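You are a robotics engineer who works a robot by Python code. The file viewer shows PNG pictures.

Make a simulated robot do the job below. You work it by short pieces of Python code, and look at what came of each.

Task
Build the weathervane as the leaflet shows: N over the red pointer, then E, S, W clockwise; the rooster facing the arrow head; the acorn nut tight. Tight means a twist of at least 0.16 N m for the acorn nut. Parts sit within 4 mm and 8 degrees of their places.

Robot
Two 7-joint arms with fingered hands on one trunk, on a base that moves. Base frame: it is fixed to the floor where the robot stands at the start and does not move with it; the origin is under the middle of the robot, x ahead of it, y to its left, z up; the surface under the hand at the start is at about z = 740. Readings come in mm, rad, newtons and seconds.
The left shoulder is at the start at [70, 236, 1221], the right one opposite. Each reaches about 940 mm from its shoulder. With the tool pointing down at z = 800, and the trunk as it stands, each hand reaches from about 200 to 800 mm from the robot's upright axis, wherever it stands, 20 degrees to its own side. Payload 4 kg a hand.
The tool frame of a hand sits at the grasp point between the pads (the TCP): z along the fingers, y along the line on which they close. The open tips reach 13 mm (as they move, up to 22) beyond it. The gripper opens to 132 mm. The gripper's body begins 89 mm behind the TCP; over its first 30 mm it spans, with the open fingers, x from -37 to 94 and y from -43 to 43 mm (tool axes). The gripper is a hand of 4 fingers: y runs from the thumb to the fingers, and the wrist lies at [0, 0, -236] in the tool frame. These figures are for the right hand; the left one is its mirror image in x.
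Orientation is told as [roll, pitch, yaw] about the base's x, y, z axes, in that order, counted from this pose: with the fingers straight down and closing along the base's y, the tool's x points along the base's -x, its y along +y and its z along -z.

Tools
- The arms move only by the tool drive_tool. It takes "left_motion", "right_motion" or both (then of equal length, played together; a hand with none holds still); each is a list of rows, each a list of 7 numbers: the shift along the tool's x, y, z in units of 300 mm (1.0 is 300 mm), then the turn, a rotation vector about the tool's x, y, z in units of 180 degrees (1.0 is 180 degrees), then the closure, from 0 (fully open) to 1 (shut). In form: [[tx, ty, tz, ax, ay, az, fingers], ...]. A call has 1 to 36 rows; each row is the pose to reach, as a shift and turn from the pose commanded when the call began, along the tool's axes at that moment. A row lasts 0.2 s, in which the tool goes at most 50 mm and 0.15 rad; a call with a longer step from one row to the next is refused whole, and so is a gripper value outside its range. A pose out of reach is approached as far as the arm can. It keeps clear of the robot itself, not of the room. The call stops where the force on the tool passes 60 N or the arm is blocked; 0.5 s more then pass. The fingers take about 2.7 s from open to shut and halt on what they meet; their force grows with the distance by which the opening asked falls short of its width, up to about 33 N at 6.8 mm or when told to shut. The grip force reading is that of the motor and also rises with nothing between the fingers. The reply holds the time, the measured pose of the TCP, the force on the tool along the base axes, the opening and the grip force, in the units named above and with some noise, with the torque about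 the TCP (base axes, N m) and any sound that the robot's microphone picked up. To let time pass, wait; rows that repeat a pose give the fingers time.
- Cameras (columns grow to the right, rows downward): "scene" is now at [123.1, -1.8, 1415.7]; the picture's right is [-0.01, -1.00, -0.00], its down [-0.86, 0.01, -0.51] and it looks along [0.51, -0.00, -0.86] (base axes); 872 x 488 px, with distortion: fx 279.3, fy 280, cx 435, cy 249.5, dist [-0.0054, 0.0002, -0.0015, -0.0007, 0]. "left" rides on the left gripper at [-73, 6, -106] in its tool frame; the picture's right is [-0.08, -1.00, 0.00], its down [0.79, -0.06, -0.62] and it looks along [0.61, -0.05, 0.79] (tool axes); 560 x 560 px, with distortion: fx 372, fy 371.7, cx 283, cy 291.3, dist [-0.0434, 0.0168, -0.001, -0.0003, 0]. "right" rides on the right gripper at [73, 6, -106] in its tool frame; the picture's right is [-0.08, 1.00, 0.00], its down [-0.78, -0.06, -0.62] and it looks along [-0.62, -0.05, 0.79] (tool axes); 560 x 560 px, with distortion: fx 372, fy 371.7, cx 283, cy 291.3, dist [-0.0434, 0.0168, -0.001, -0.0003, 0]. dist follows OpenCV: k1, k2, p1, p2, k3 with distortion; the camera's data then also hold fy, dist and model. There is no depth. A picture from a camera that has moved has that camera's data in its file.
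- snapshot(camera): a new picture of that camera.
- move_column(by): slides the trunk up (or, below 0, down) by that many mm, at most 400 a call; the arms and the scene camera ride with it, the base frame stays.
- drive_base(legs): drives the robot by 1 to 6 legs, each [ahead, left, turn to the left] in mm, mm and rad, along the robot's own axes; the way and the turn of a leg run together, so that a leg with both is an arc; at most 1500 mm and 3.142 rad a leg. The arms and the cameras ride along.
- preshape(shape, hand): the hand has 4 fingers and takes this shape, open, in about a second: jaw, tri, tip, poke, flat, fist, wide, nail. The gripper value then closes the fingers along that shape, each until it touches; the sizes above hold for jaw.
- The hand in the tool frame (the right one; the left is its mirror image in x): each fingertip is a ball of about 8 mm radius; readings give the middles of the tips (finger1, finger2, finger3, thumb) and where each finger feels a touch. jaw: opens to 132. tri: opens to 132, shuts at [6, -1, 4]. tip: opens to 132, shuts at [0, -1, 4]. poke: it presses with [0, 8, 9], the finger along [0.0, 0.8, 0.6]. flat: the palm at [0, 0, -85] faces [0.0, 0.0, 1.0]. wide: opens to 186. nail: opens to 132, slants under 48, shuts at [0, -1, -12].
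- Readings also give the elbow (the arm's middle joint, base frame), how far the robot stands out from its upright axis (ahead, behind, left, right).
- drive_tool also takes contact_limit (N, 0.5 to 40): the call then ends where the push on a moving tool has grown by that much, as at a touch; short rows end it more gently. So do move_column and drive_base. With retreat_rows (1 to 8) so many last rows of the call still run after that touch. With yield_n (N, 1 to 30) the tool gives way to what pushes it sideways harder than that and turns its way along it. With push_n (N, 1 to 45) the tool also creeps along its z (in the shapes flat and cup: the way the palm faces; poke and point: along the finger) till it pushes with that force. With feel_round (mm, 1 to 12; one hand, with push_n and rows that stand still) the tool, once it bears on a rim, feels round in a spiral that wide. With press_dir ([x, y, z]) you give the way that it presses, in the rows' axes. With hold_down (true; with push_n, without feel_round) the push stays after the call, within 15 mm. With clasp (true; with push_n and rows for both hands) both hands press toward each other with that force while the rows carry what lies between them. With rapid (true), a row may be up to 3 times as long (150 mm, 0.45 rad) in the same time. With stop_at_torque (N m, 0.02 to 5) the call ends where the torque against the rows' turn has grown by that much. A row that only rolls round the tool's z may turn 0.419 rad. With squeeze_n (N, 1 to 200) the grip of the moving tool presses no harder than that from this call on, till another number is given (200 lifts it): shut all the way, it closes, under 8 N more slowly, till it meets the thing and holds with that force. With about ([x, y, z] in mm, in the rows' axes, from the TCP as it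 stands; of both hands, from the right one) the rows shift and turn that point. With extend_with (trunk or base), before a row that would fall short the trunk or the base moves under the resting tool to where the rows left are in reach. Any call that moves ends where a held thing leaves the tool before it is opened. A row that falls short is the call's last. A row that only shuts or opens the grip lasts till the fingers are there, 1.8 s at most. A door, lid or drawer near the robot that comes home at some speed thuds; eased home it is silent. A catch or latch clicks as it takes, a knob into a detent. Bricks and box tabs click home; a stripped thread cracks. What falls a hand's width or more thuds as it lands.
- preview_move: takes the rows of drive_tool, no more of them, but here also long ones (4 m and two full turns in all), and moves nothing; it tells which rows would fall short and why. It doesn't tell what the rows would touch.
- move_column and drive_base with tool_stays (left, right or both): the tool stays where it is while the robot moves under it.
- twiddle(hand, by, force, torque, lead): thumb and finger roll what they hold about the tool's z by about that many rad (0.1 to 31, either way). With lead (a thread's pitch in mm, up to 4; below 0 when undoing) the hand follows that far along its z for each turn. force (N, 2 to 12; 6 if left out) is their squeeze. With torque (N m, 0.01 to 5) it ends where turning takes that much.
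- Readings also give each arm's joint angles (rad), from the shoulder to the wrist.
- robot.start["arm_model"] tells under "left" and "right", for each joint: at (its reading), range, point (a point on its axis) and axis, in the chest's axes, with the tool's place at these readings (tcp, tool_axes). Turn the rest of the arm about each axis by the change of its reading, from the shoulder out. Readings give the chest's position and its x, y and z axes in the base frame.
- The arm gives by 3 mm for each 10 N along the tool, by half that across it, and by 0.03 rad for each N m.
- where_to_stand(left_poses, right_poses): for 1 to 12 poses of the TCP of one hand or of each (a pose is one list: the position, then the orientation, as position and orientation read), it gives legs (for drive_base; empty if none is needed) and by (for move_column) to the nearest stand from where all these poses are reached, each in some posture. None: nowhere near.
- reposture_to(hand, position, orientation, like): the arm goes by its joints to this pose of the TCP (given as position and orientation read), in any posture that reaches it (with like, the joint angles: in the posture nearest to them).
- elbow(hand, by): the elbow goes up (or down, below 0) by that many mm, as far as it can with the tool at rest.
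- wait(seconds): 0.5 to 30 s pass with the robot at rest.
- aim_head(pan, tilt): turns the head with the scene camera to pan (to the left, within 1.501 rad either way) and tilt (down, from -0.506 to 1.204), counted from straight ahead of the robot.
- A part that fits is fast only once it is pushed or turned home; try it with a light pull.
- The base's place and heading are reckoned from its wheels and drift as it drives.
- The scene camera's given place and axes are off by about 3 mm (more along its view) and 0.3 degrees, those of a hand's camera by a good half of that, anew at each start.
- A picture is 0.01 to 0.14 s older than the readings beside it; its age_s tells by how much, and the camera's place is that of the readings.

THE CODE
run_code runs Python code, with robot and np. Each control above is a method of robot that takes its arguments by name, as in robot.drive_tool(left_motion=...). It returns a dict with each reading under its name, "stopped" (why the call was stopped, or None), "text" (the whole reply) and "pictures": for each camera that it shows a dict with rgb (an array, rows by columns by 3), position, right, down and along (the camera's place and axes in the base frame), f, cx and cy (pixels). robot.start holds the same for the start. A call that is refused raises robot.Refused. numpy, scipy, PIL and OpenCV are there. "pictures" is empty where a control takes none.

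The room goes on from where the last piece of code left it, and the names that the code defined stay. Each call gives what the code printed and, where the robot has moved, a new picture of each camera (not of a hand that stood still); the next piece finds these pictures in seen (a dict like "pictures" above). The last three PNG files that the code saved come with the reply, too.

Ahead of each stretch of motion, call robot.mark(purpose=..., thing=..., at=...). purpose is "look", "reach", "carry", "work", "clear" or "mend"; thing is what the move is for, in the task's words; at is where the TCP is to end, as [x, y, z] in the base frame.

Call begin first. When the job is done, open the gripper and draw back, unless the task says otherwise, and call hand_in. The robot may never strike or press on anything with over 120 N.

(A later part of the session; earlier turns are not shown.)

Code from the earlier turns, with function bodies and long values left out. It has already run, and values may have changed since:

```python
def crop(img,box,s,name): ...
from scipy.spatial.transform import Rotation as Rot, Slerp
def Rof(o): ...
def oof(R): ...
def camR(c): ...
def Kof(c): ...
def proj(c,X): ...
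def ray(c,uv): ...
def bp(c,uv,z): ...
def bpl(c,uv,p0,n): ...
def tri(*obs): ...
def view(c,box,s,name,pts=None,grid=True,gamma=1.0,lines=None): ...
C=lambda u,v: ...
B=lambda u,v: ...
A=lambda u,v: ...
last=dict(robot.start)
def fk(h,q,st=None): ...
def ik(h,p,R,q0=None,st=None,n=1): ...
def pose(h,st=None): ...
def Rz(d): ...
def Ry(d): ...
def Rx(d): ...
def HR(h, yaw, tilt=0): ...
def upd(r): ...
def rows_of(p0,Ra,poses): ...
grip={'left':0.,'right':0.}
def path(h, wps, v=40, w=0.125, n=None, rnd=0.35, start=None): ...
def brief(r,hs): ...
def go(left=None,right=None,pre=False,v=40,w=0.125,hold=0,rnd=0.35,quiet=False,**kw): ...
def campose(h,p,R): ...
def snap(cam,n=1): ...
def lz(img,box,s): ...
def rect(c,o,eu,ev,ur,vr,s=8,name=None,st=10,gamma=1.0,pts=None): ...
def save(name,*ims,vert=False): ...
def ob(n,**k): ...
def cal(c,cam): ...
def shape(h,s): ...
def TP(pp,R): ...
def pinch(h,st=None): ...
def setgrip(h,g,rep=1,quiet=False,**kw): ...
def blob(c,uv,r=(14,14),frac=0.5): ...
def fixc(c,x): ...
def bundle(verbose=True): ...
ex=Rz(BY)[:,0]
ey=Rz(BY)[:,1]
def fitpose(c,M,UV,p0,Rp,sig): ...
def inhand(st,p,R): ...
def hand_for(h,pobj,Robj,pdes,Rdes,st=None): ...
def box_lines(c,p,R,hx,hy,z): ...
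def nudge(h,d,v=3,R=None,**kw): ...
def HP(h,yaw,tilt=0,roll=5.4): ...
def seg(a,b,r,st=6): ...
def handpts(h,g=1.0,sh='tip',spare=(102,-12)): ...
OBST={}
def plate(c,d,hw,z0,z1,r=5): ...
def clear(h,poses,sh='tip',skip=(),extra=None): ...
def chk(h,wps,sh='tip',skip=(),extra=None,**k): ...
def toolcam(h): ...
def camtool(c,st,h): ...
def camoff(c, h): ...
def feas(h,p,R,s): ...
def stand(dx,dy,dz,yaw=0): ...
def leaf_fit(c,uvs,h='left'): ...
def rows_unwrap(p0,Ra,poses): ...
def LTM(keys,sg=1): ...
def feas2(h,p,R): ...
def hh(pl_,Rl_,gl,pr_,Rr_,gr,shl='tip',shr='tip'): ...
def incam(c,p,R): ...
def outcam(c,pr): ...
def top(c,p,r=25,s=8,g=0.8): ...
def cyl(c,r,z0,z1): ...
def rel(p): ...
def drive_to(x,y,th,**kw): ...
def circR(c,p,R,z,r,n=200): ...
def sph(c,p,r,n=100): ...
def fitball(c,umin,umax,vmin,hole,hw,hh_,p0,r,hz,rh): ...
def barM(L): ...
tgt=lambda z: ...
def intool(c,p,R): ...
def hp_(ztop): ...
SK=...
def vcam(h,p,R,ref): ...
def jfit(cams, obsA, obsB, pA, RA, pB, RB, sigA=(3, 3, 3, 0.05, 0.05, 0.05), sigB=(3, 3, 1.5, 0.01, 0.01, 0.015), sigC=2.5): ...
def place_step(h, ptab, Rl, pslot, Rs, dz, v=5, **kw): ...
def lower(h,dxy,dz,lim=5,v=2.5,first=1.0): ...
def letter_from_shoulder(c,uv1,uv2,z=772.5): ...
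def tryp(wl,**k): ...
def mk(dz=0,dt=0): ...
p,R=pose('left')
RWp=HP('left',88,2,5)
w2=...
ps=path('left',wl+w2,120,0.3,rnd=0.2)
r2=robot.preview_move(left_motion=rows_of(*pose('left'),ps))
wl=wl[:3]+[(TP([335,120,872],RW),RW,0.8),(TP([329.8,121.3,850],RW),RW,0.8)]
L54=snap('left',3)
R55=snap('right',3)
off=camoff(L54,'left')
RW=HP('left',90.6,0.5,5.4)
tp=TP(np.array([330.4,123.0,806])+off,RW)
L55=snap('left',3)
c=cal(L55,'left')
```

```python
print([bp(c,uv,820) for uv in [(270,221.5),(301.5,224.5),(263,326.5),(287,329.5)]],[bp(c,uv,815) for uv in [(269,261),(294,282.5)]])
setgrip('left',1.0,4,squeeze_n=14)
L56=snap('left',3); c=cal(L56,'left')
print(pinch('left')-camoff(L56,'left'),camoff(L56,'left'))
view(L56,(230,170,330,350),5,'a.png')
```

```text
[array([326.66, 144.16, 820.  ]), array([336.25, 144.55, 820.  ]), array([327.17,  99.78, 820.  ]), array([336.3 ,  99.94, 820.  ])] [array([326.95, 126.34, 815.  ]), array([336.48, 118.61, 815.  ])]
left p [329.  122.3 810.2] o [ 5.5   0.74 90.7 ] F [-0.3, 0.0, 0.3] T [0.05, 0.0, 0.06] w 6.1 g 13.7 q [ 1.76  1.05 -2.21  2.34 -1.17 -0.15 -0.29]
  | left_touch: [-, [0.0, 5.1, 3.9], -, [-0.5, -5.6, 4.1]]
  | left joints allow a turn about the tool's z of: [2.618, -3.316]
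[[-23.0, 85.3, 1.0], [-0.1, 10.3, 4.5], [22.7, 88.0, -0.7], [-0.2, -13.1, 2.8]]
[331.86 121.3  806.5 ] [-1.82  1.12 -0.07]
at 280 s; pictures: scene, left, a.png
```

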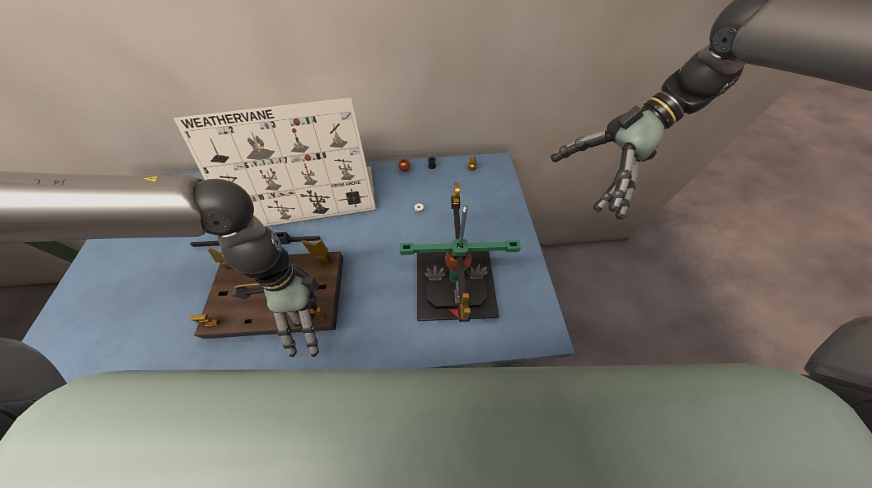

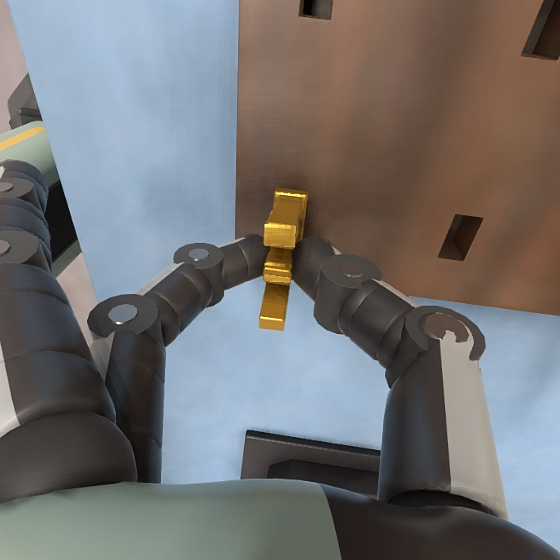

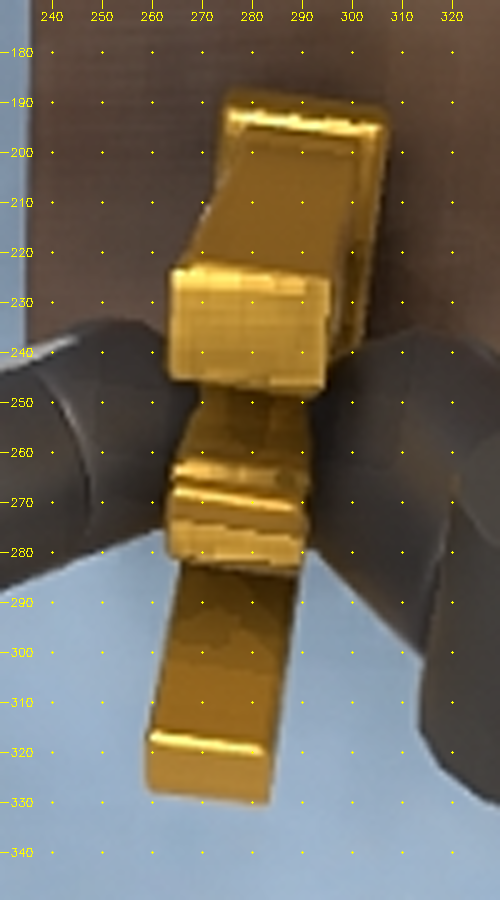

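```python
WM=np.array([[-22.2,-4.75,47.5],[-22.2,4.75,47.5],[22.2,-4.75,47.5],[22.2,4.75,47.5],[-14.3,-6.8,0],[-14.3,6.8,0]])
pW,RWb,x,res=fitpose(c,WM,[(263.7,222.7),(296,225.3),(258.7,327.5),(283.3,330.5),(275,187),(307.5,190.5)],np.array([331,121.5,772.5]),Rz(-89.7),[3,3,1.0,0.05,0.02,0.03]); print(pW,np.degrees(Rot.from_matrix(RWb).as_euler('xyz')),np.round(res,1))
off=camoff(L56,'left'); win=incam(c,pW,RWb)
pd,Rd=hand_for('left',pW+off,RWb,np.array([404.5,-321,922.7+28]),Rz(-92.0))
print(pd,np.degrees(oof(Rd)))
p,R=pose('left'); OBST.pop('W',None)
wl=[(p+[0,0,24],R,1),(p+[35,-30,75],R,1),(np.array([445,-10,1000.]),R,1),(np.array([472,-170,1092.]),Rd,1),(np.array([455,-300,1090.]),Rd,1),(pd+[4,-3,45],Rd,1),(pd,Rd,1)]
ex_=np.array([[x_,0,z,6] for z in(-8,10,30,46) for x_ in(-18,0,18)],float)
chk('left',wl,'tip',extra=ex_); r=go(left=wl,v=30,w=0.1,pre=True)
print(min(hh(a_,b_,1.0,*pose('right'),0.0)[0] for a_,b_,_ in path('left',wl,30,0.1)))
if 'every row' in r['text']:
    robot.mark(purpose='carry',thing='letter W',at=[float(v) for v in pd])
    go(left=wl,v=30,w=0.1)
    L57=snap('left',3); R56=snap('right',3); S57=snap('scene',4)
    view(L57,(255,120,345,250),7,'a.png',gamma=0.8)
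    view(R56,(320,155,410,285),7,'b.png',gamma=0.7)
    view(S57,(490,195,545,260),12,'c.png',gamma=0.7)
```

```text
[330.32 120.78 772.44] [  0.45  -0.76 -89.16] [[ 0.7 -0.6]
 [-0.8  0.6]
 [-0.  -0. ]
 [ 0.2  0.3]
 [ 0.1 -0.3]
 [-0.2  0. ]]
[ 405.3  -321.13  988.52] [ 5.95 -0.02 87.86]
clear {'table': (23, 0), 'barG': (12, 72)}
26 rows: every row is in reach
left fingertips at the last pose, as now bent (base frame): [[321.0, -296.0, 995.0], [394.0, -322.0, 983.0], [316.0, -342.0, 997.0], [417.0, -323.0, 983.0]]
98.9
left p [ 406.7 -321.   988.1] o [ 5.73 -0.06 88.12] F [0.8, 0.1, -1.1] T [0.0, -0.01, 0.02] w 6.1 g 14.1 q [ 2.09 -0.26 -1.91  1.44 -1.14  0.65  0.2 ]
  | left_touch: [-, [-0.4, 4.7, 4.4], -, [-0.2, -5.2, 4.6]]
  | left joints allow a turn about the tool's z of: [1.222, -2.967]
at 286 s; pictures: scene, left, a.png, b.png, c.png
```

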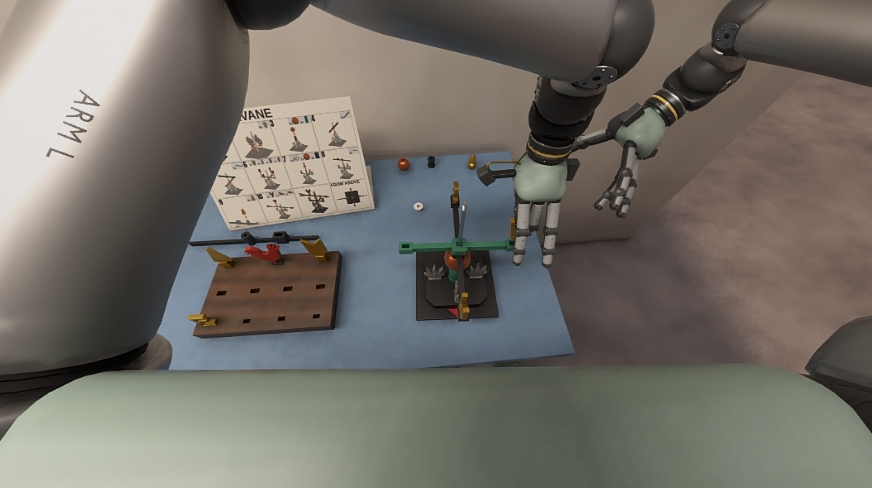

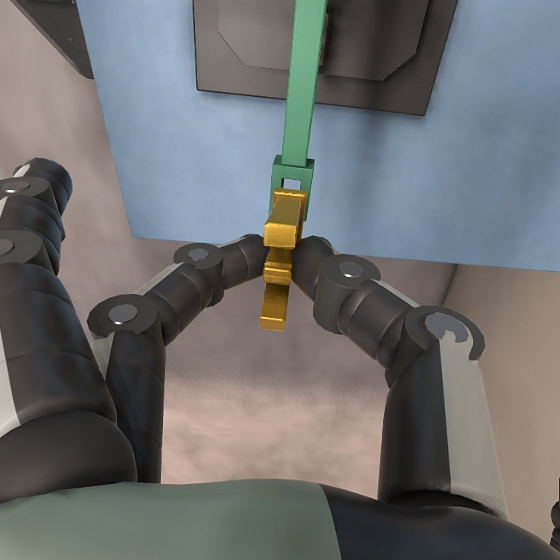

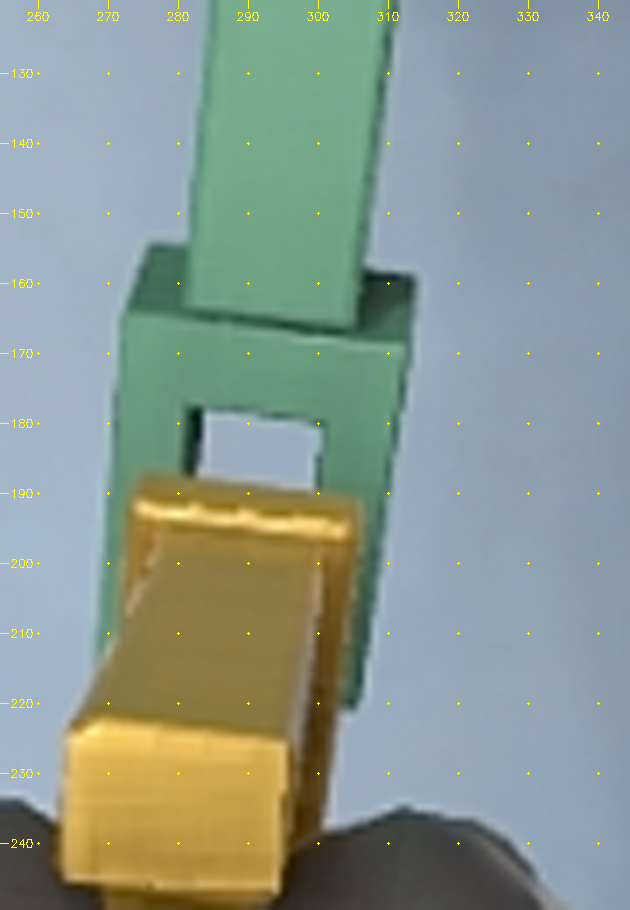

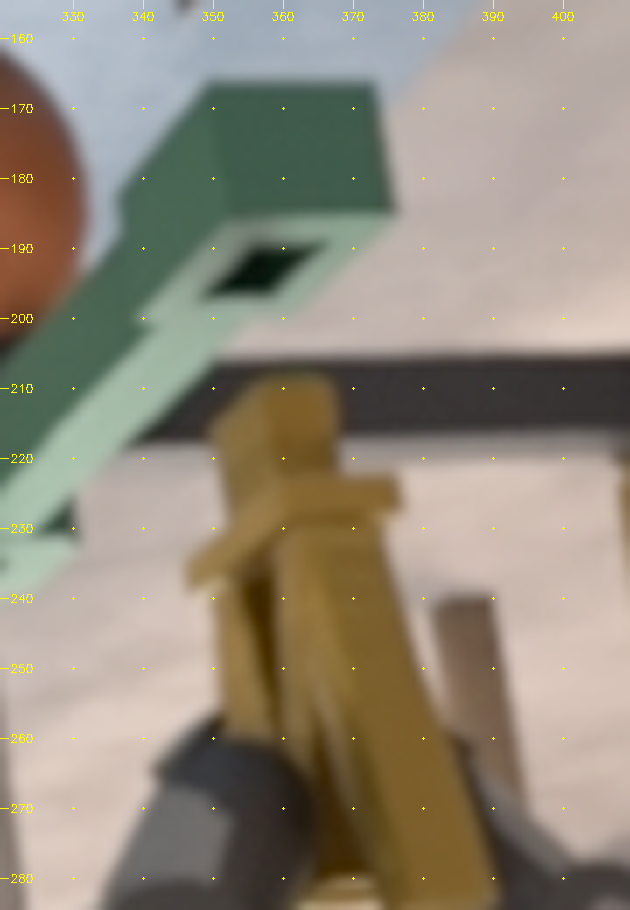

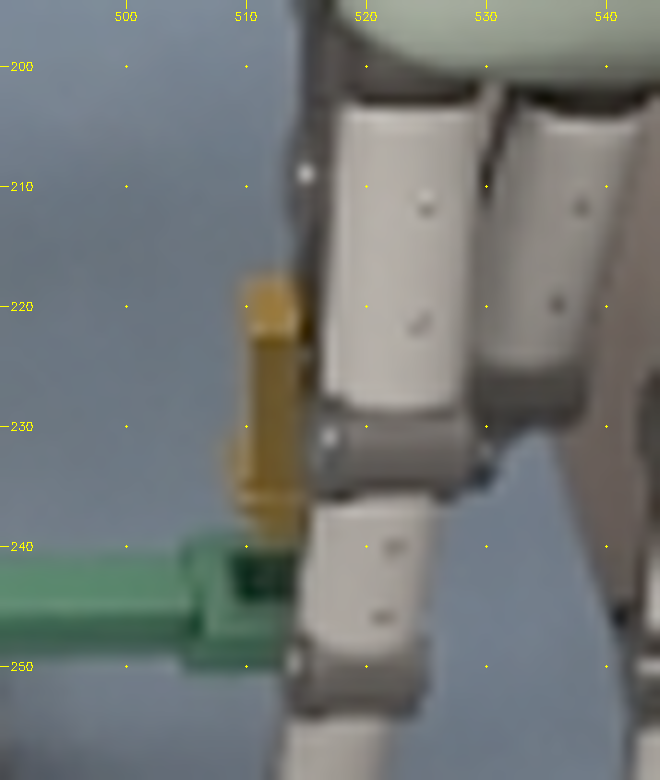

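```python
c=cal(L57,'left'); cr=cal(R56,'right'); q=outcam(c,win)
oA=[(0,m,uv) for m,uv in zip(WM,[(263.3,222.5),(296,225),(258.7,327.5),(283.3,330.5),(274,186.8),(306.3,190.5)])]
oAr=[(1,(7,3.9,-14),(357.3,208.3)),(1,(7,-3.9,-14),(366.8,208.2)),(1,(-7,3.9,-14),(349.3,215.7)),(1,(14.3,6.8,0),(359,222.7)),(1,(14.3,-6.8,0),(376.5,222.3)),(1,(-14.3,6.8,0),(345.8,235.3))]
oB=[(0,(-14,-10,0),(272.3,163.5)),(0,(-14,10,0),(313,168.3)),(0,(-14,-10,-16),(275.8,154.3)),(0,(-14,10,-16),(314.3,158.8)),(0,(-7.5,-4.6,0),(281,177.3)),(0,(-7.5,4.6,0),(301.5,179.7)),(0,(14,10,0),(306,221.3))]
oBr=[(1,(14,10,0),(352.3,185.3)),(1,(14,-10,0),(376.3,185)),(1,(14,10,-16),(349.3,166)),(1,(14,-10,-16),(373,166)),(1,(-14,10,0),(338.7,200.3)),(1,(-14,10,-16),(336,182)),(1,(7.5,4.6,0),(355.7,189.3)),(1,(7.5,-4.6,0),(366.8,189)),(1,(-7.5,4.6,0),(348,196.8)),(1,(-7.5,-4.6,0),(359,196.5))]
a,Ra,b,Rb=jfit([c,cr],oA+oAr,oB+oBr,q[0],q[1],np.array([404.5,-321,922.7]),Rz(-92),sigA=(3,3,3,.02,.03,.02),sigC=4)
d_=(a-14*Ra[:,2]-b)@Rb; print(d_)
if np.abs(d_[:2]).max()<4 and 10<d_[2]<20:
    robot.mark(purpose='carry',thing='letter W',at=[405.,-321.,960.])
    place_step('left',a-14*Ra[:,2],Ra,b,Rb,3.2)
    L58=snap('left',3); R57=snap('right',3)
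    view(L58,(255,145,335,240),8,'a.png',gamma=0.8)
    view(R57,(325,158,390,235),10,'b.png',gamma=0.7)
```

```text
res [[0.8, -0.5], [-1.0, 0.6], [0.0, 0.1], [0.3, 0.3], [0.2, -0.3], [0.1, -0.3], [-0.4, 0.3], [-0.5, 0.0], [0.6, -0.6], [1.0, 0.4], [0.3, 0.1], [-0.2, -0.3], [-0.3, 0.0], [0.0, 0.3], [0.1, -0.6], [-0.1, -0.4], [0.9, 0.6], [-1.1, 0.5], [-0.1, -0.4], [-0.0, 0.5], [0.3, 0.3], [-0.2, -0.3], [0.3, -0.4], [0.1, -0.1], [-0.0, -0.3], [-0.3, -0.0], [-0.4, 0.0], [-0.1, 0.1], [-0.6, 0.1]]
A [ 405.25 -320.66  951.2 ] [ -0.13   0.04 -91.61] B [ 403.69 -321.02  921.93] [  0.18  -0.64 -92.11] camshift [array([-3.79,  5.74, -0.62])]
[-0.25  1.56 15.27]
step [ -1.79   0.27 -12.07] [-0.69 -0.29 -0.51]
left p [ 402.3 -321.5  975.6] o [ 5.9   0.17 87.55] F [0.7, -1.1, -0.2] T [-0.01, 0.01, 0.02] w 6.1 g 14.1 q [ 2.06 -0.26 -1.91  1.45 -1.12  0.62  0.21]
  | left_touch: [-, [0.0, 5.0, 4.0], -, [-0.2, -5.0, 4.3]]
  | left joints allow a turn about the tool's z of: [1.396, -2.967]
at 287 s; pictures: scene, left, a.png, b.png
```

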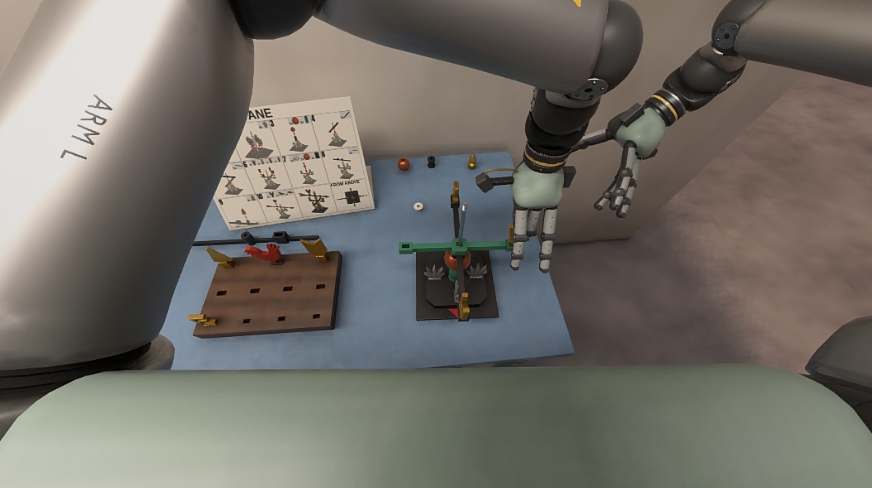

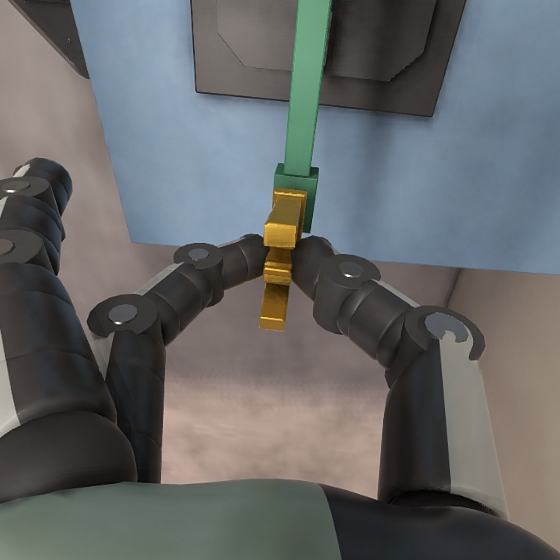

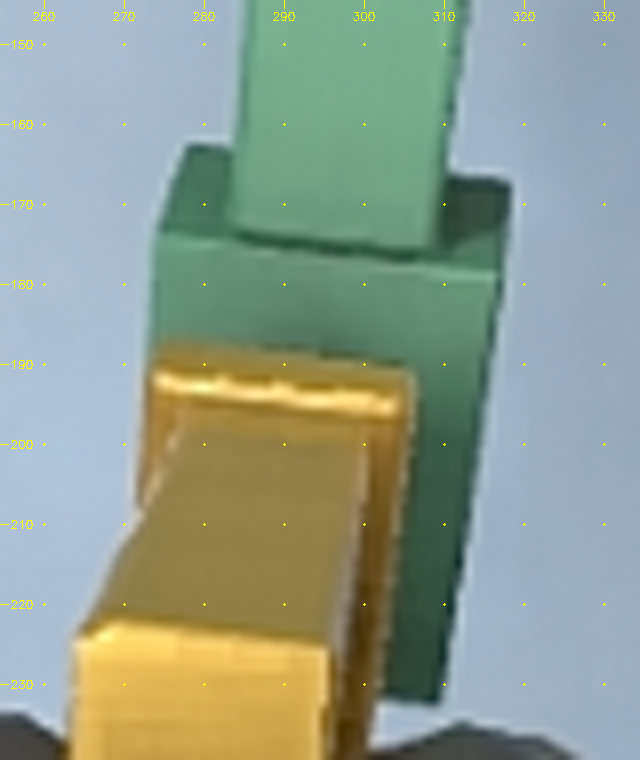

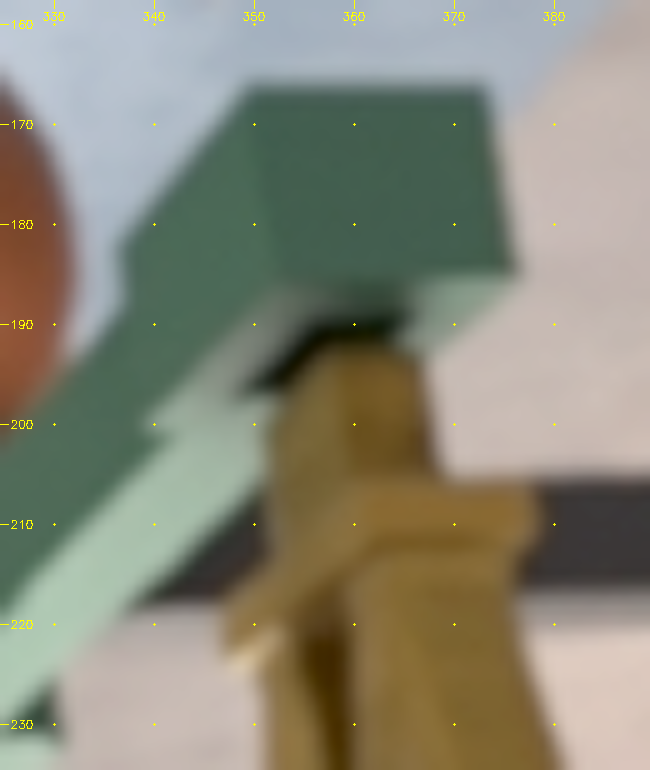

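```python
c=cal(L58,'left'); cr=cal(R57,'right'); q=outcam(c,incam(cal(L57,'left'),a,Ra))
oAr=[(1,(7,3.9,-14),(357.6,192)),(1,(7,-3.9,-14),(366.5,191.8)),(1,(14.3,6.8,0),(360.3,205.8)),(1,(14.3,-6.8,0),(378,205.8)),(1,(-14.3,6.8,0),(346.5,219.5))]
oB=[(0,(-14,-10,0),(274.3,173.5)),(0,(-14,10,0),(317.2,178.5)),(0,(-14,-10,-16),(278.2,162.3)),(0,(-14,10,-16),(318.5,167.2)),(0,(14,10,0),(309.5,232.5))]
a3,Ra3,b3,Rb3=jfit([c,cr],oA+oAr,oB+oBr,q[0],q[1],b,Rb,sigA=(3,3,3,.005,.005,.005),sigB=(3,3,1.5,.005,.005,.005),sigC=5)
d_=(a3-14*Ra3[:,2]-b3)@Rb3; print(d_, Rb3@d_)
```

```text
res [[0.8, -0.5], [-1.0, 0.6], [0.0, -0.0], [0.3, 0.1], [0.2, -0.1], [0.0, -0.1], [0.1, 0.2], [0.5, 0.2], [0.6, 0.2], [-0.5, -0.2], [-0.3, -0.4], [-0.5, 0.0], [0.2, 0.1], [-0.2, -0.1], [-0.0, -0.3], [0.4, 0.4], [0.1, 0.5], [0.3, 0.3], [-0.1, -0.2], [0.3, -0.4], [0.1, -0.1], [-0.0, -0.2], [-0.2, -0.1], [-0.3, -0.0], [-0.0, 0.1], [-0.6, 0.1]]
A [ 402.57 -319.56  936.25] [ -0.22  -0.3  -92.27] B [ 403.59 -319.86  920.03] [  0.3   -0.55 -92.31] camshift [array([-4.15,  5.14,  0.91])]
[-0.16 -1.07  2.23] [-1.08  0.22  2.23]
at 287 s; pictures: none, as the robot has not moved
```

```python
nudge('left',[1.05,-0.2,-0.8],v=2)
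L59=snap('left',3); R58=snap('right',3)
a_=view(L59,(260,155,325,240),8,None,gamma=0.8)
b_=view(R58,(335,165,385,228),11,None,gamma=0.7); save('a.png',a_,b_)
```

```text
left p [ 403.8 -321.6  974.3] o [ 5.9   0.29 87.55] F [0.8, 0.5, 0.4] T [0.0, 0.0, -0.02] w 6.1 g 14.3 q [ 2.06 -0.26 -1.92  1.45 -1.12  0.62  0.21]
  | left_touch: [-, [0.4, 4.8, 4.0], -, [0.9, -4.6, 3.6]]
  | left joints allow a turn about the tool's z of: [1.396, -2.967]
at 288 s; pictures: scene, a.png
```

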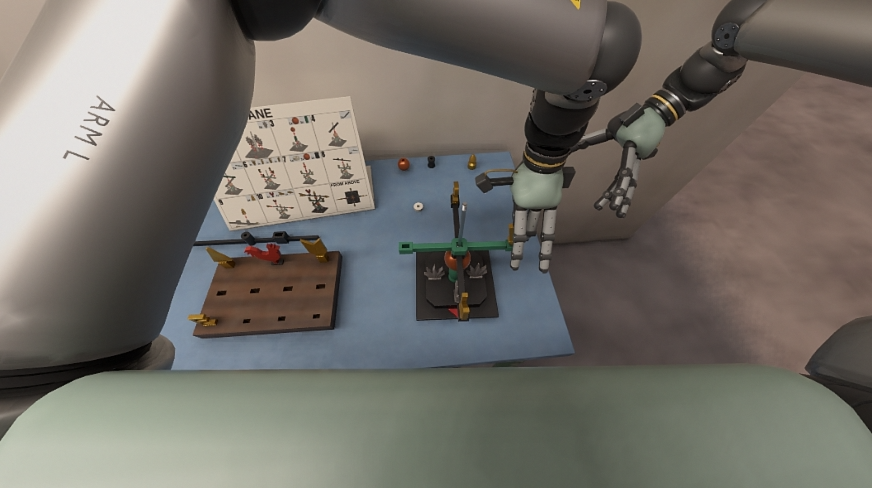

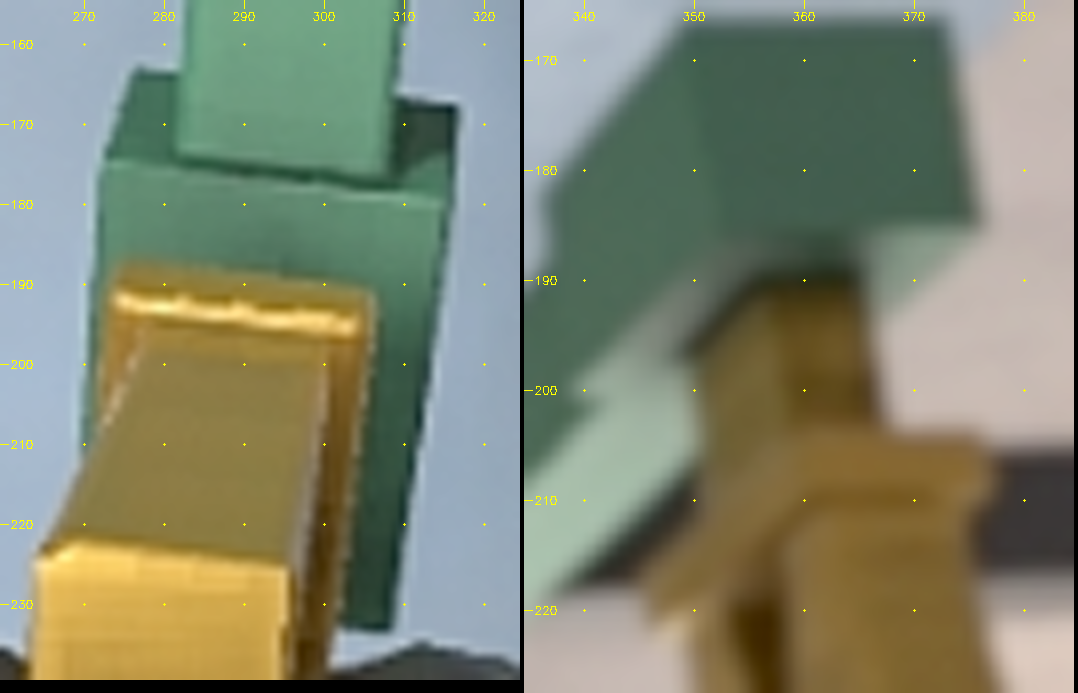

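```python
lower('left',[0.1,0.0],17.5)
L60=snap('left',3); R59=snap('right',3)
view(R59,(270,150,400,280),7,'a.png',gamma=0.7)
```

```text
left p [ 404.  -321.8  957.2] o [ 5.9   0.17 87.55] F [-0.2, -0.3, -0.1] T [0.01, 0.01, 0.03] w 6.0 g 13.8 q [ 2.03 -0.27 -1.93  1.45 -1.11  0.59  0.21]
  | left_touch: [-, [-0.7, 5.4, 3.7], -, [-0.6, -5.6, 4.6]]
  | left joints allow a turn about the tool's z of: [1.396, -2.967]
at 290 s; pictures: scene, left, a.png
```

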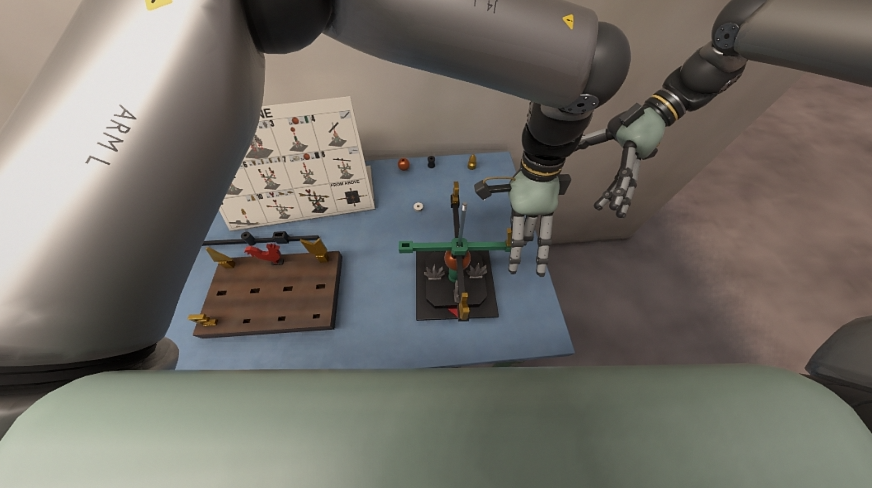

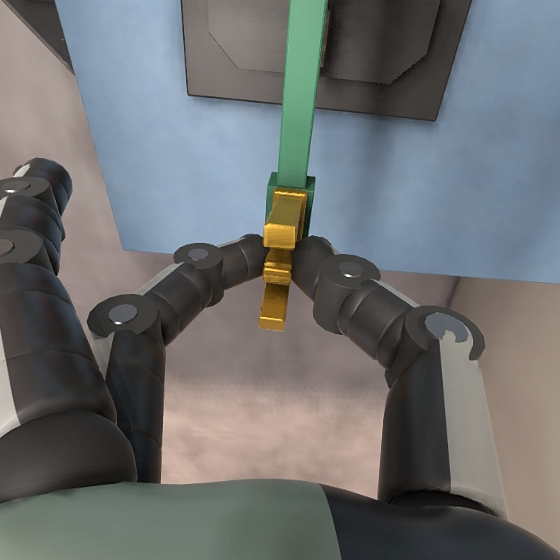

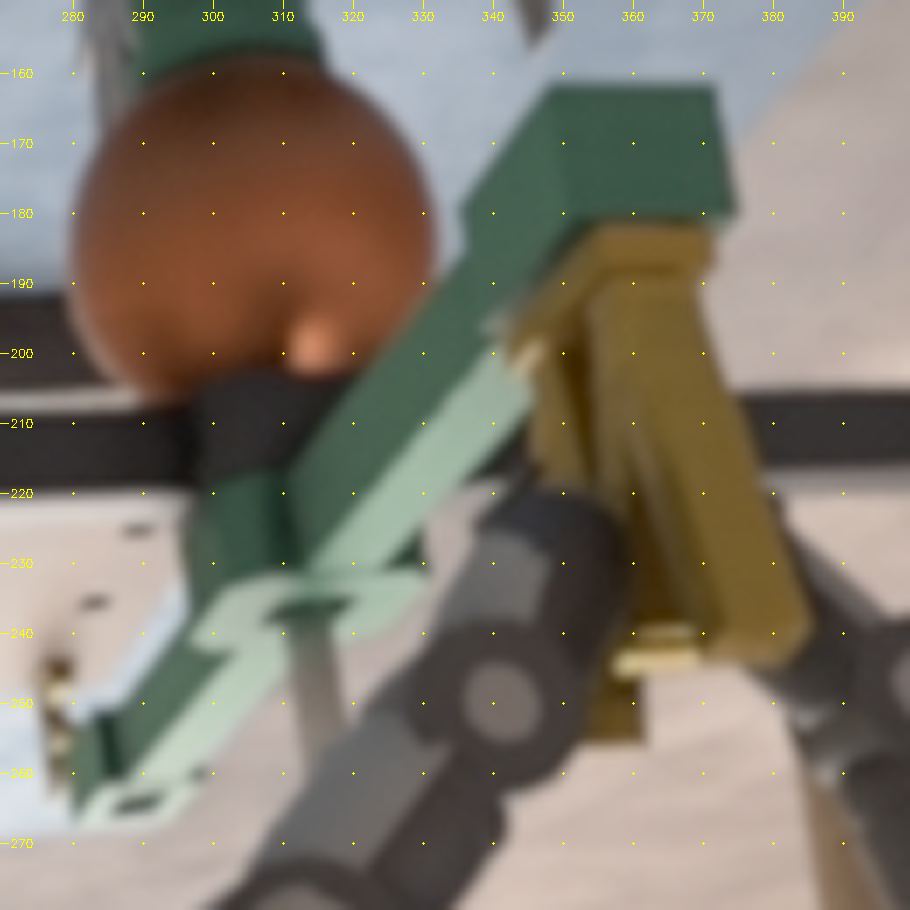

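```python
OBST['Wp']=np.array([np.r_[SK['W'][:2]+ey[:2]*s,z,5] for s in np.arange(-19,20,4) for z in np.arange(926,968,5)])
robot.mark(purpose='clear',thing='letter W',at=[408,-322,1010])
setgrip('left',0.8,1,quiet=True)
p,R=pose('left')
RE=HP('left',90.3,18,5.8)
wl=[(p+[1,-1,50],R,0.8),(np.array([440,-305,1088.]),R,0.8),(np.array([462,-170,1090.]),R,0.8),(np.array([440,30,990.]),HP('left',89,8),0.8),(np.array([385,240,895.]),HP('left',90,15),0.8),(TP([335,345,866],RE),RE,0.8),(TP([329.3,362,845],RE),RE,0.8)]
chk('left',wl,'tip'); r=go(left=wl,v=42,w=0.125,pre=True)
if 'every row' in r['text']:
    robot.mark(purpose='reach',thing='letter E',at=[float(v) for v in wl[-1][0]])
    go(left=wl,v=42,w=0.125)
    L61=snap('left',3); c=cal(L61,'left'); R60=snap('right',3)
    view(L61,(240,100,340,280),5,'a.png',pts=proj(c,[[329.3,376.3,772.5],[329.3,378,820],[329.3,346,820]]))
    view(R60,(150,150,460,290),4,'b.png',gamma=0.7)
```

```text
clear {'rod': (11, 0), 'E': (18, 90), 'Wp': (7, 0)}
23 rows: every row is in reach
left fingertips at the last pose, as now bent (base frame): [[236.0, 390.0, 853.0], [311.0, 362.0, 841.0], [239.0, 345.0, 865.0], [355.0, 361.0, 838.0]]
left p [331.9 360.6 843.8] o [ 5.73 18.22 90.07] F [-0.5, 0.2, 0.4] T [0.02, 0.02, -0.02] w 25.5 g 0.0 q [ 1.65  1.7  -1.86  1.77 -1.42  0.28 -1.47]
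  | left joints allow a turn about the tool's z of: [1.396, -4.363]
at 298 s; pictures: scene, left, a.png, b.png
```

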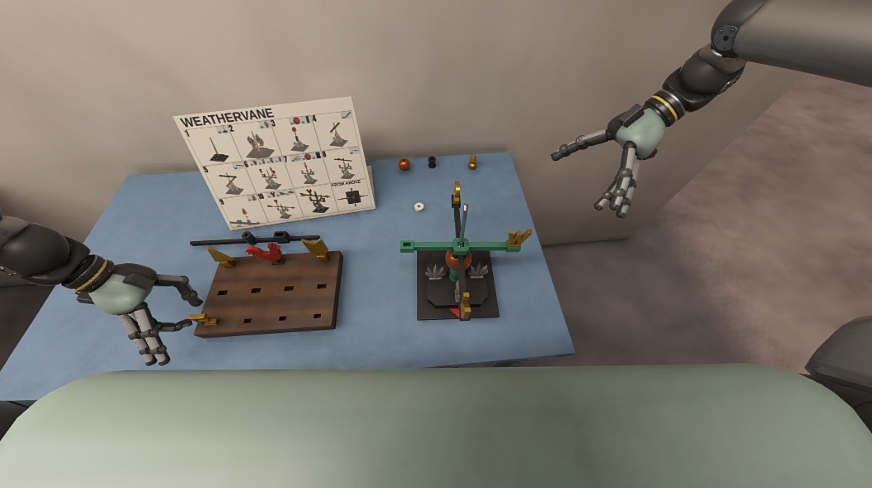

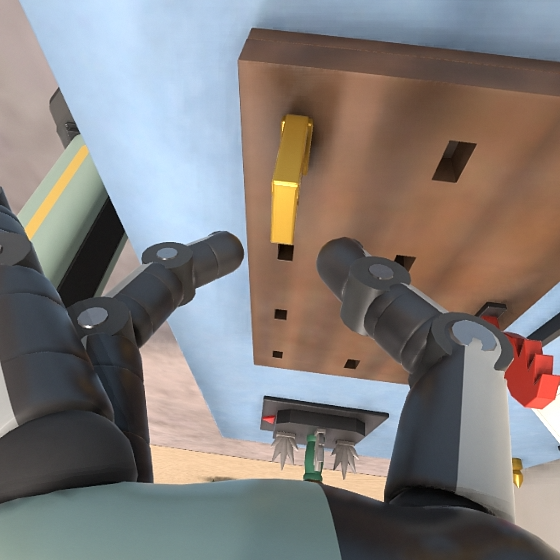

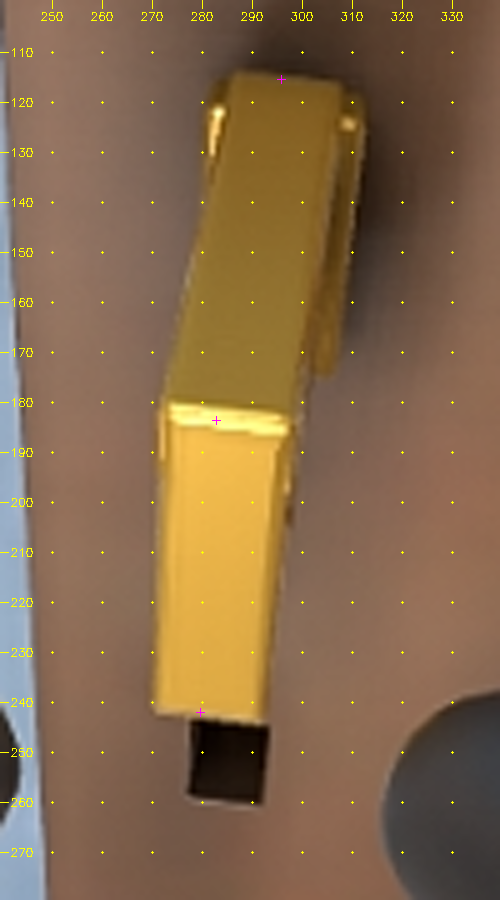

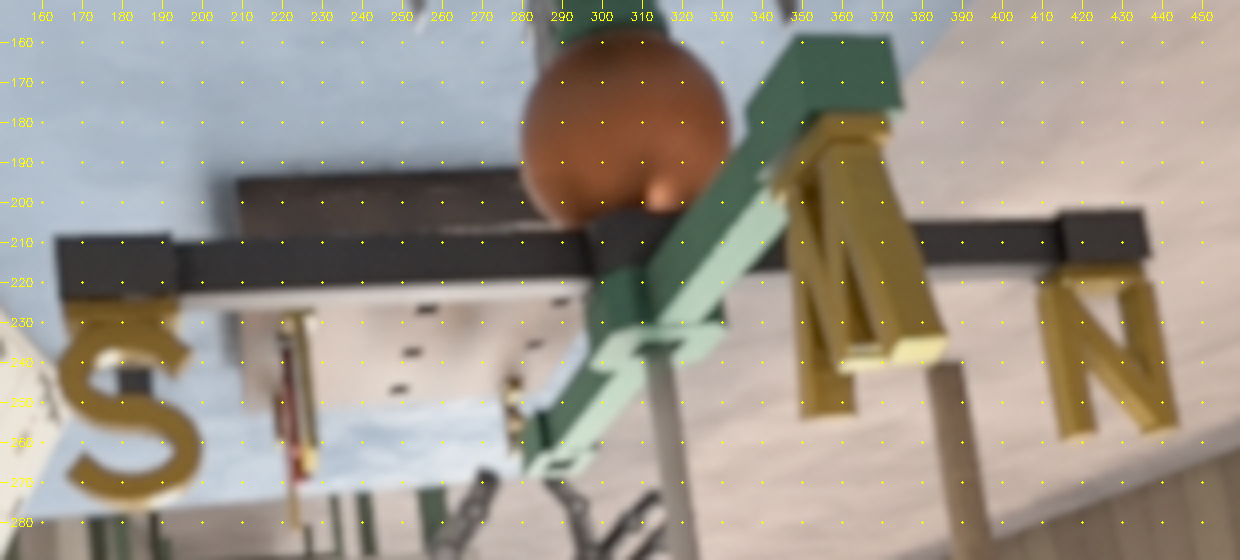

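```python
off=camoff(L61,'left'); print(off)
print([bp(c,uv,820) for uv in [(272,180),(297.5,182.5),(270,242),(292.5,244.5)]],[bp(c,uv,778) for uv in [(286,113.5),(308,116)]])
RE=HP('left',90.3,18,5.8)
tp=TP(np.array([329.9,363,799])+off,RE)
robot.mark(purpose='reach',thing='letter E',at=[float(v) for v in tp])
go(left=[(tp+[0,0,22],RE,0.8),(tp,RE,0.82)],v=18)
L62=snap('left',3); c=cal(L62,'left')
print(pinch('left')-camoff(L62,'left'),camoff(L62,'left'))
view(L62,(220,160,340,360),5,'a.png',pts=proj(c,[[325,378.3,820],[334.7,378.3,820],[325,346,820],[334.7,346,820],[325,378.3,778],[334.7,378.3,778],pinch('left')-camoff(L62,'left')]))
```

```text
[-0.71 -0.59 -0.47]
[array([325.37, 379.05, 820.  ]), array([334.6 , 379.27, 820.  ]), array([325.13, 345.27, 820.  ]), array([334.97, 345.44, 820.  ])] [array([325.41, 379.96, 778.  ]), array([334.77, 379.93, 778.  ])]
left p [330.  366.3 803.6] o [ 5.9  18.11 90.47] F [-0.2, -0.1, 0.6] T [0.01, -0.01, -0.01] w 23.9 g 0.0 q [ 1.57  1.67 -1.94  1.73 -1.28  0.27 -1.47]
  | left joints allow a turn about the tool's z of: [1.396, -4.363]
[332.71 363.21 797.79] [-1.61  1.48  1.52]
at 299 s; pictures: scene, left, a.png
```

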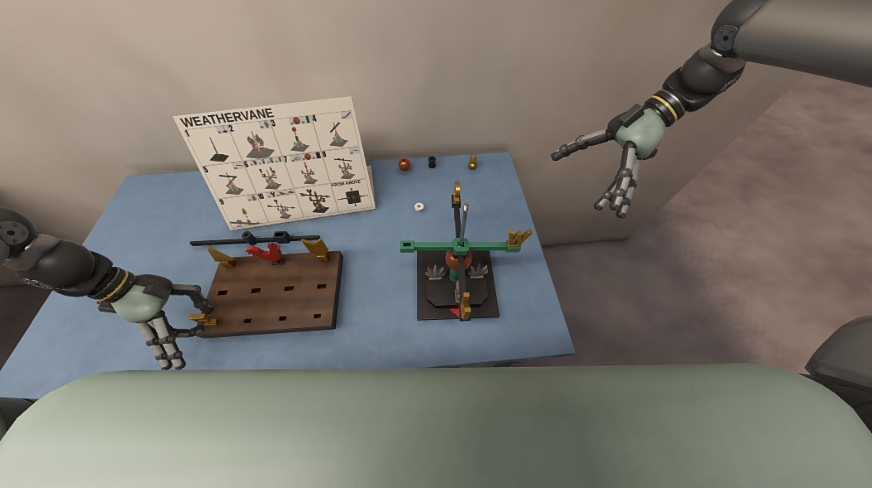

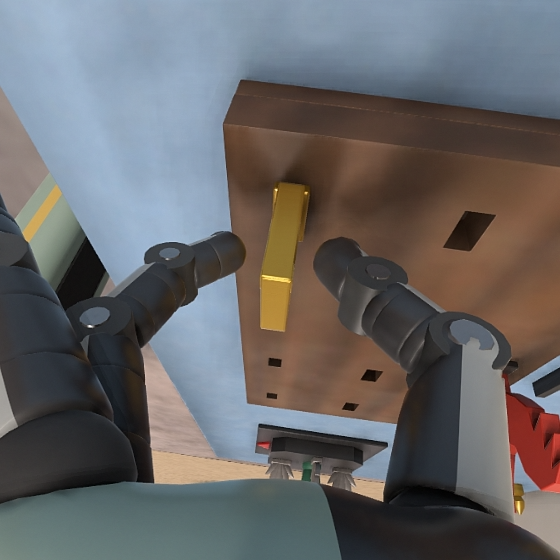

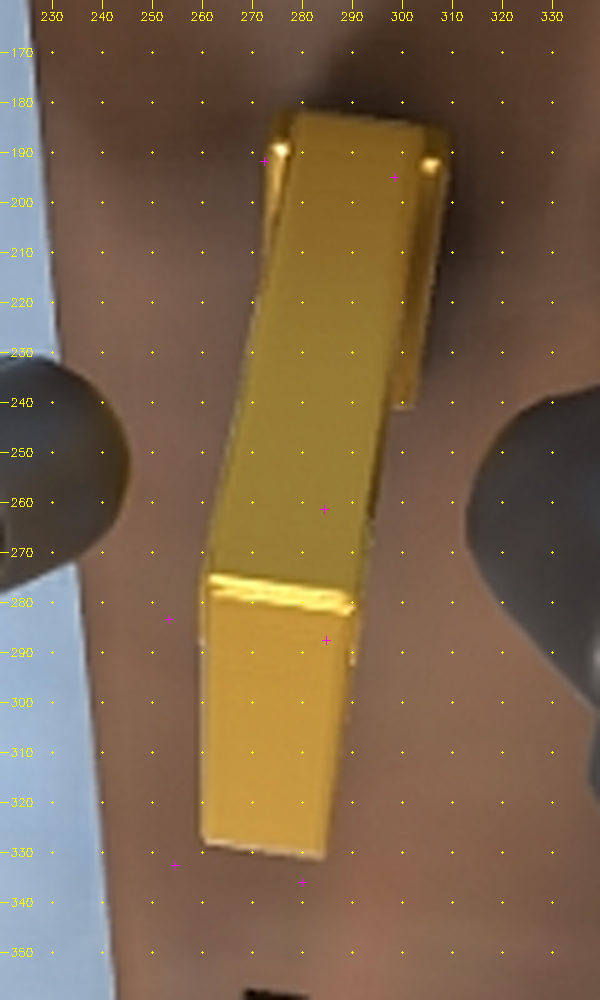

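```python
r=upd(robot.drive_tool(left_motion=[[0,0.6/300,0.6/300,0,0,0,1.0]]*4,squeeze_n=14)); grip['left']=1.0; brief(r,['left']); print(last['left_fingertips'])
L63=snap('left',3); c=cal(L63,'left')
print(pinch('left')-camoff(L63,'left'),camoff(L63,'left'))
view(L63,(230,170,330,350),5,'a.png')
```

```text
left p [328.7 364.3 802.7] o [ 5.79 17.88 90.53] F [-0.4, 0.3, -0.3] T [-0.02, 0.02, -0.03] w 5.3 g 13.4 q [ 1.57  1.67 -1.94  1.73 -1.27  0.26 -1.47]
  | left_touch: [-, [-0.6, 4.4, 3.5], -, [-0.2, -5.6, 5.1]]
  | left joints allow a turn about the tool's z of: [1.396, -4.363]
[[-22.6, 89.0, -0.8], [-0.2, 11.3, 4.9], [23.4, 88.8, -1.6], [0.0, -11.9, 3.0]]
[329.93 363.81 798.56] [-1.32 -0.63  0.34]
at 301 s; pictures: scene, left, a.png
```

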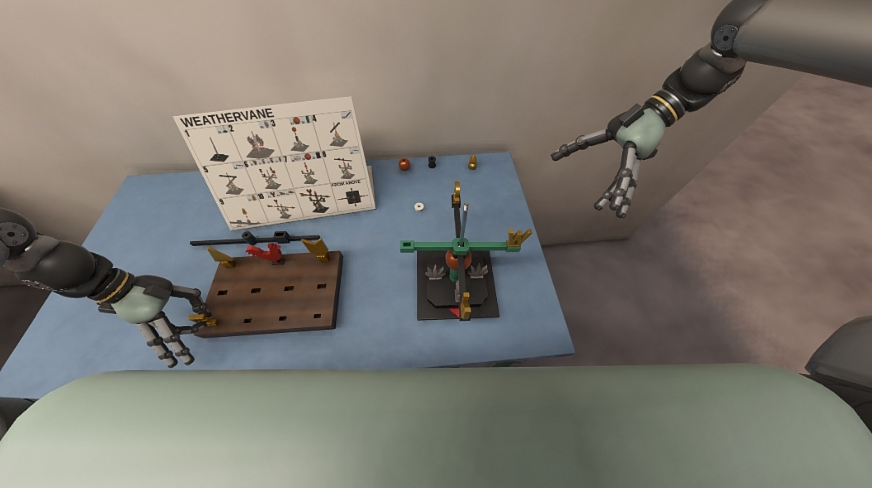

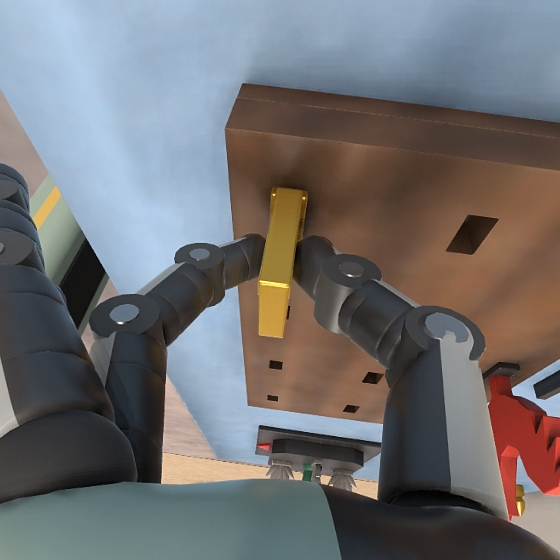

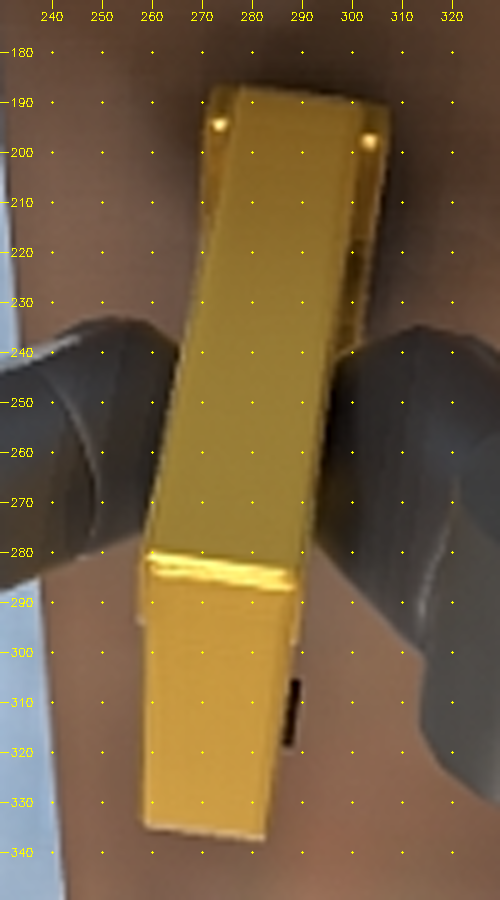

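```python
EM=np.array([[-16.7,-4.75,47.5],[-16.7,4.75,47.5],[16.7,-4.75,47.5],[16.7,4.75,47.5],[-14.3,-6.9,0],[-14.3,6.9,0]])
pE,REb,x,res=fitpose(c,EM,[(257.5,280.5),(289.5,284),(258.3,334.5),(282.5,337.5),(272,186.3),(307.5,190.5)],np.array([330,362,772.5]),Rz(-89.7),[3,3,1.5,0.05,0.02,0.03]); print(pE,np.degrees(Rot.from_matrix(REb).as_euler('xyz')),np.round(res,1))
off=camoff(L63,'left'); ein=incam(c,pE,REb)
pd,Rd=hand_for('left',pE+off,REb,np.array([411.8,-100.5,928+28]),Rz(-92.0)@Ry(1.5))
print(pd,np.degrees(oof(Rd)))
p,R=pose('left'); OBST.pop('E',None)
def mk(dz=0): return [(p+[0,0,23],R,1),(p+[20,-45,42+dz],R,1),(np.array([385,130,890.+dz]),R,1),(np.array([415,-10,965.+dz]),Rd,1),(pd+[0,25,14],Rd,1),(pd,Rd,1)]
ok=[('every row' in tryp(mk(dz),v=30)['text']) for dz in(0,10,-8)]
wl=mk()
chk('left',wl,'tip',extra=np.array([[x_,0,z,7] for z in(30,42) for x_ in(-20,0)],float))
if all(ok):
    robot.mark(purpose='carry',thing='letter E',at=[float(v) for v in pd])
    go(left=wl,v=30,w=0.1)
    L64=snap('left',3); R61=snap('right',3); S64=snap('scene',4)
    view(L64,(255,110,345,240),7,'a.png',gamma=0.8)
    view(R61,(260,240,330,335),9,'b.png',gamma=0.7)
    view(S64,(380,205,435,265),12,'c.png',gamma=0.7)
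```

```text
[329.11 361.66 773.33] [ -0.24  -1.69 -89.88] [[ 0.4 -0.2]
 [-0.4  0.3]
 [-0.4 -0.2]
 [ 0.5  0.1]
 [-0.2 -0.1]
 [ 0.1  0. ]]
[412.65 -98.88 985.17] [ 5.51 14.69 88.33]
every row is in reach
every row is in reach
every row is in reach
clear {'table': (14, 0), 'barG': (8, 55)}
left p [410.6 -97.7 987.6] o [ 5.16 15.01 88.06] F [0.4, 0.0, 0.1] T [-0.01, 0.02, 0.0] w 5.3 g 13.6 q [ 1.91  0.64 -1.73  2.14 -1.19  0.34  0.02]
  | left_touch: [-, [-0.8, 3.8, 4.4], -, [-0.2, -6.1, 3.5]]
  | left joints allow a turn about the tool's z of: [3.142, -2.967]
at 306 s; pictures: scene, left, a.png, b.png, c.png
```

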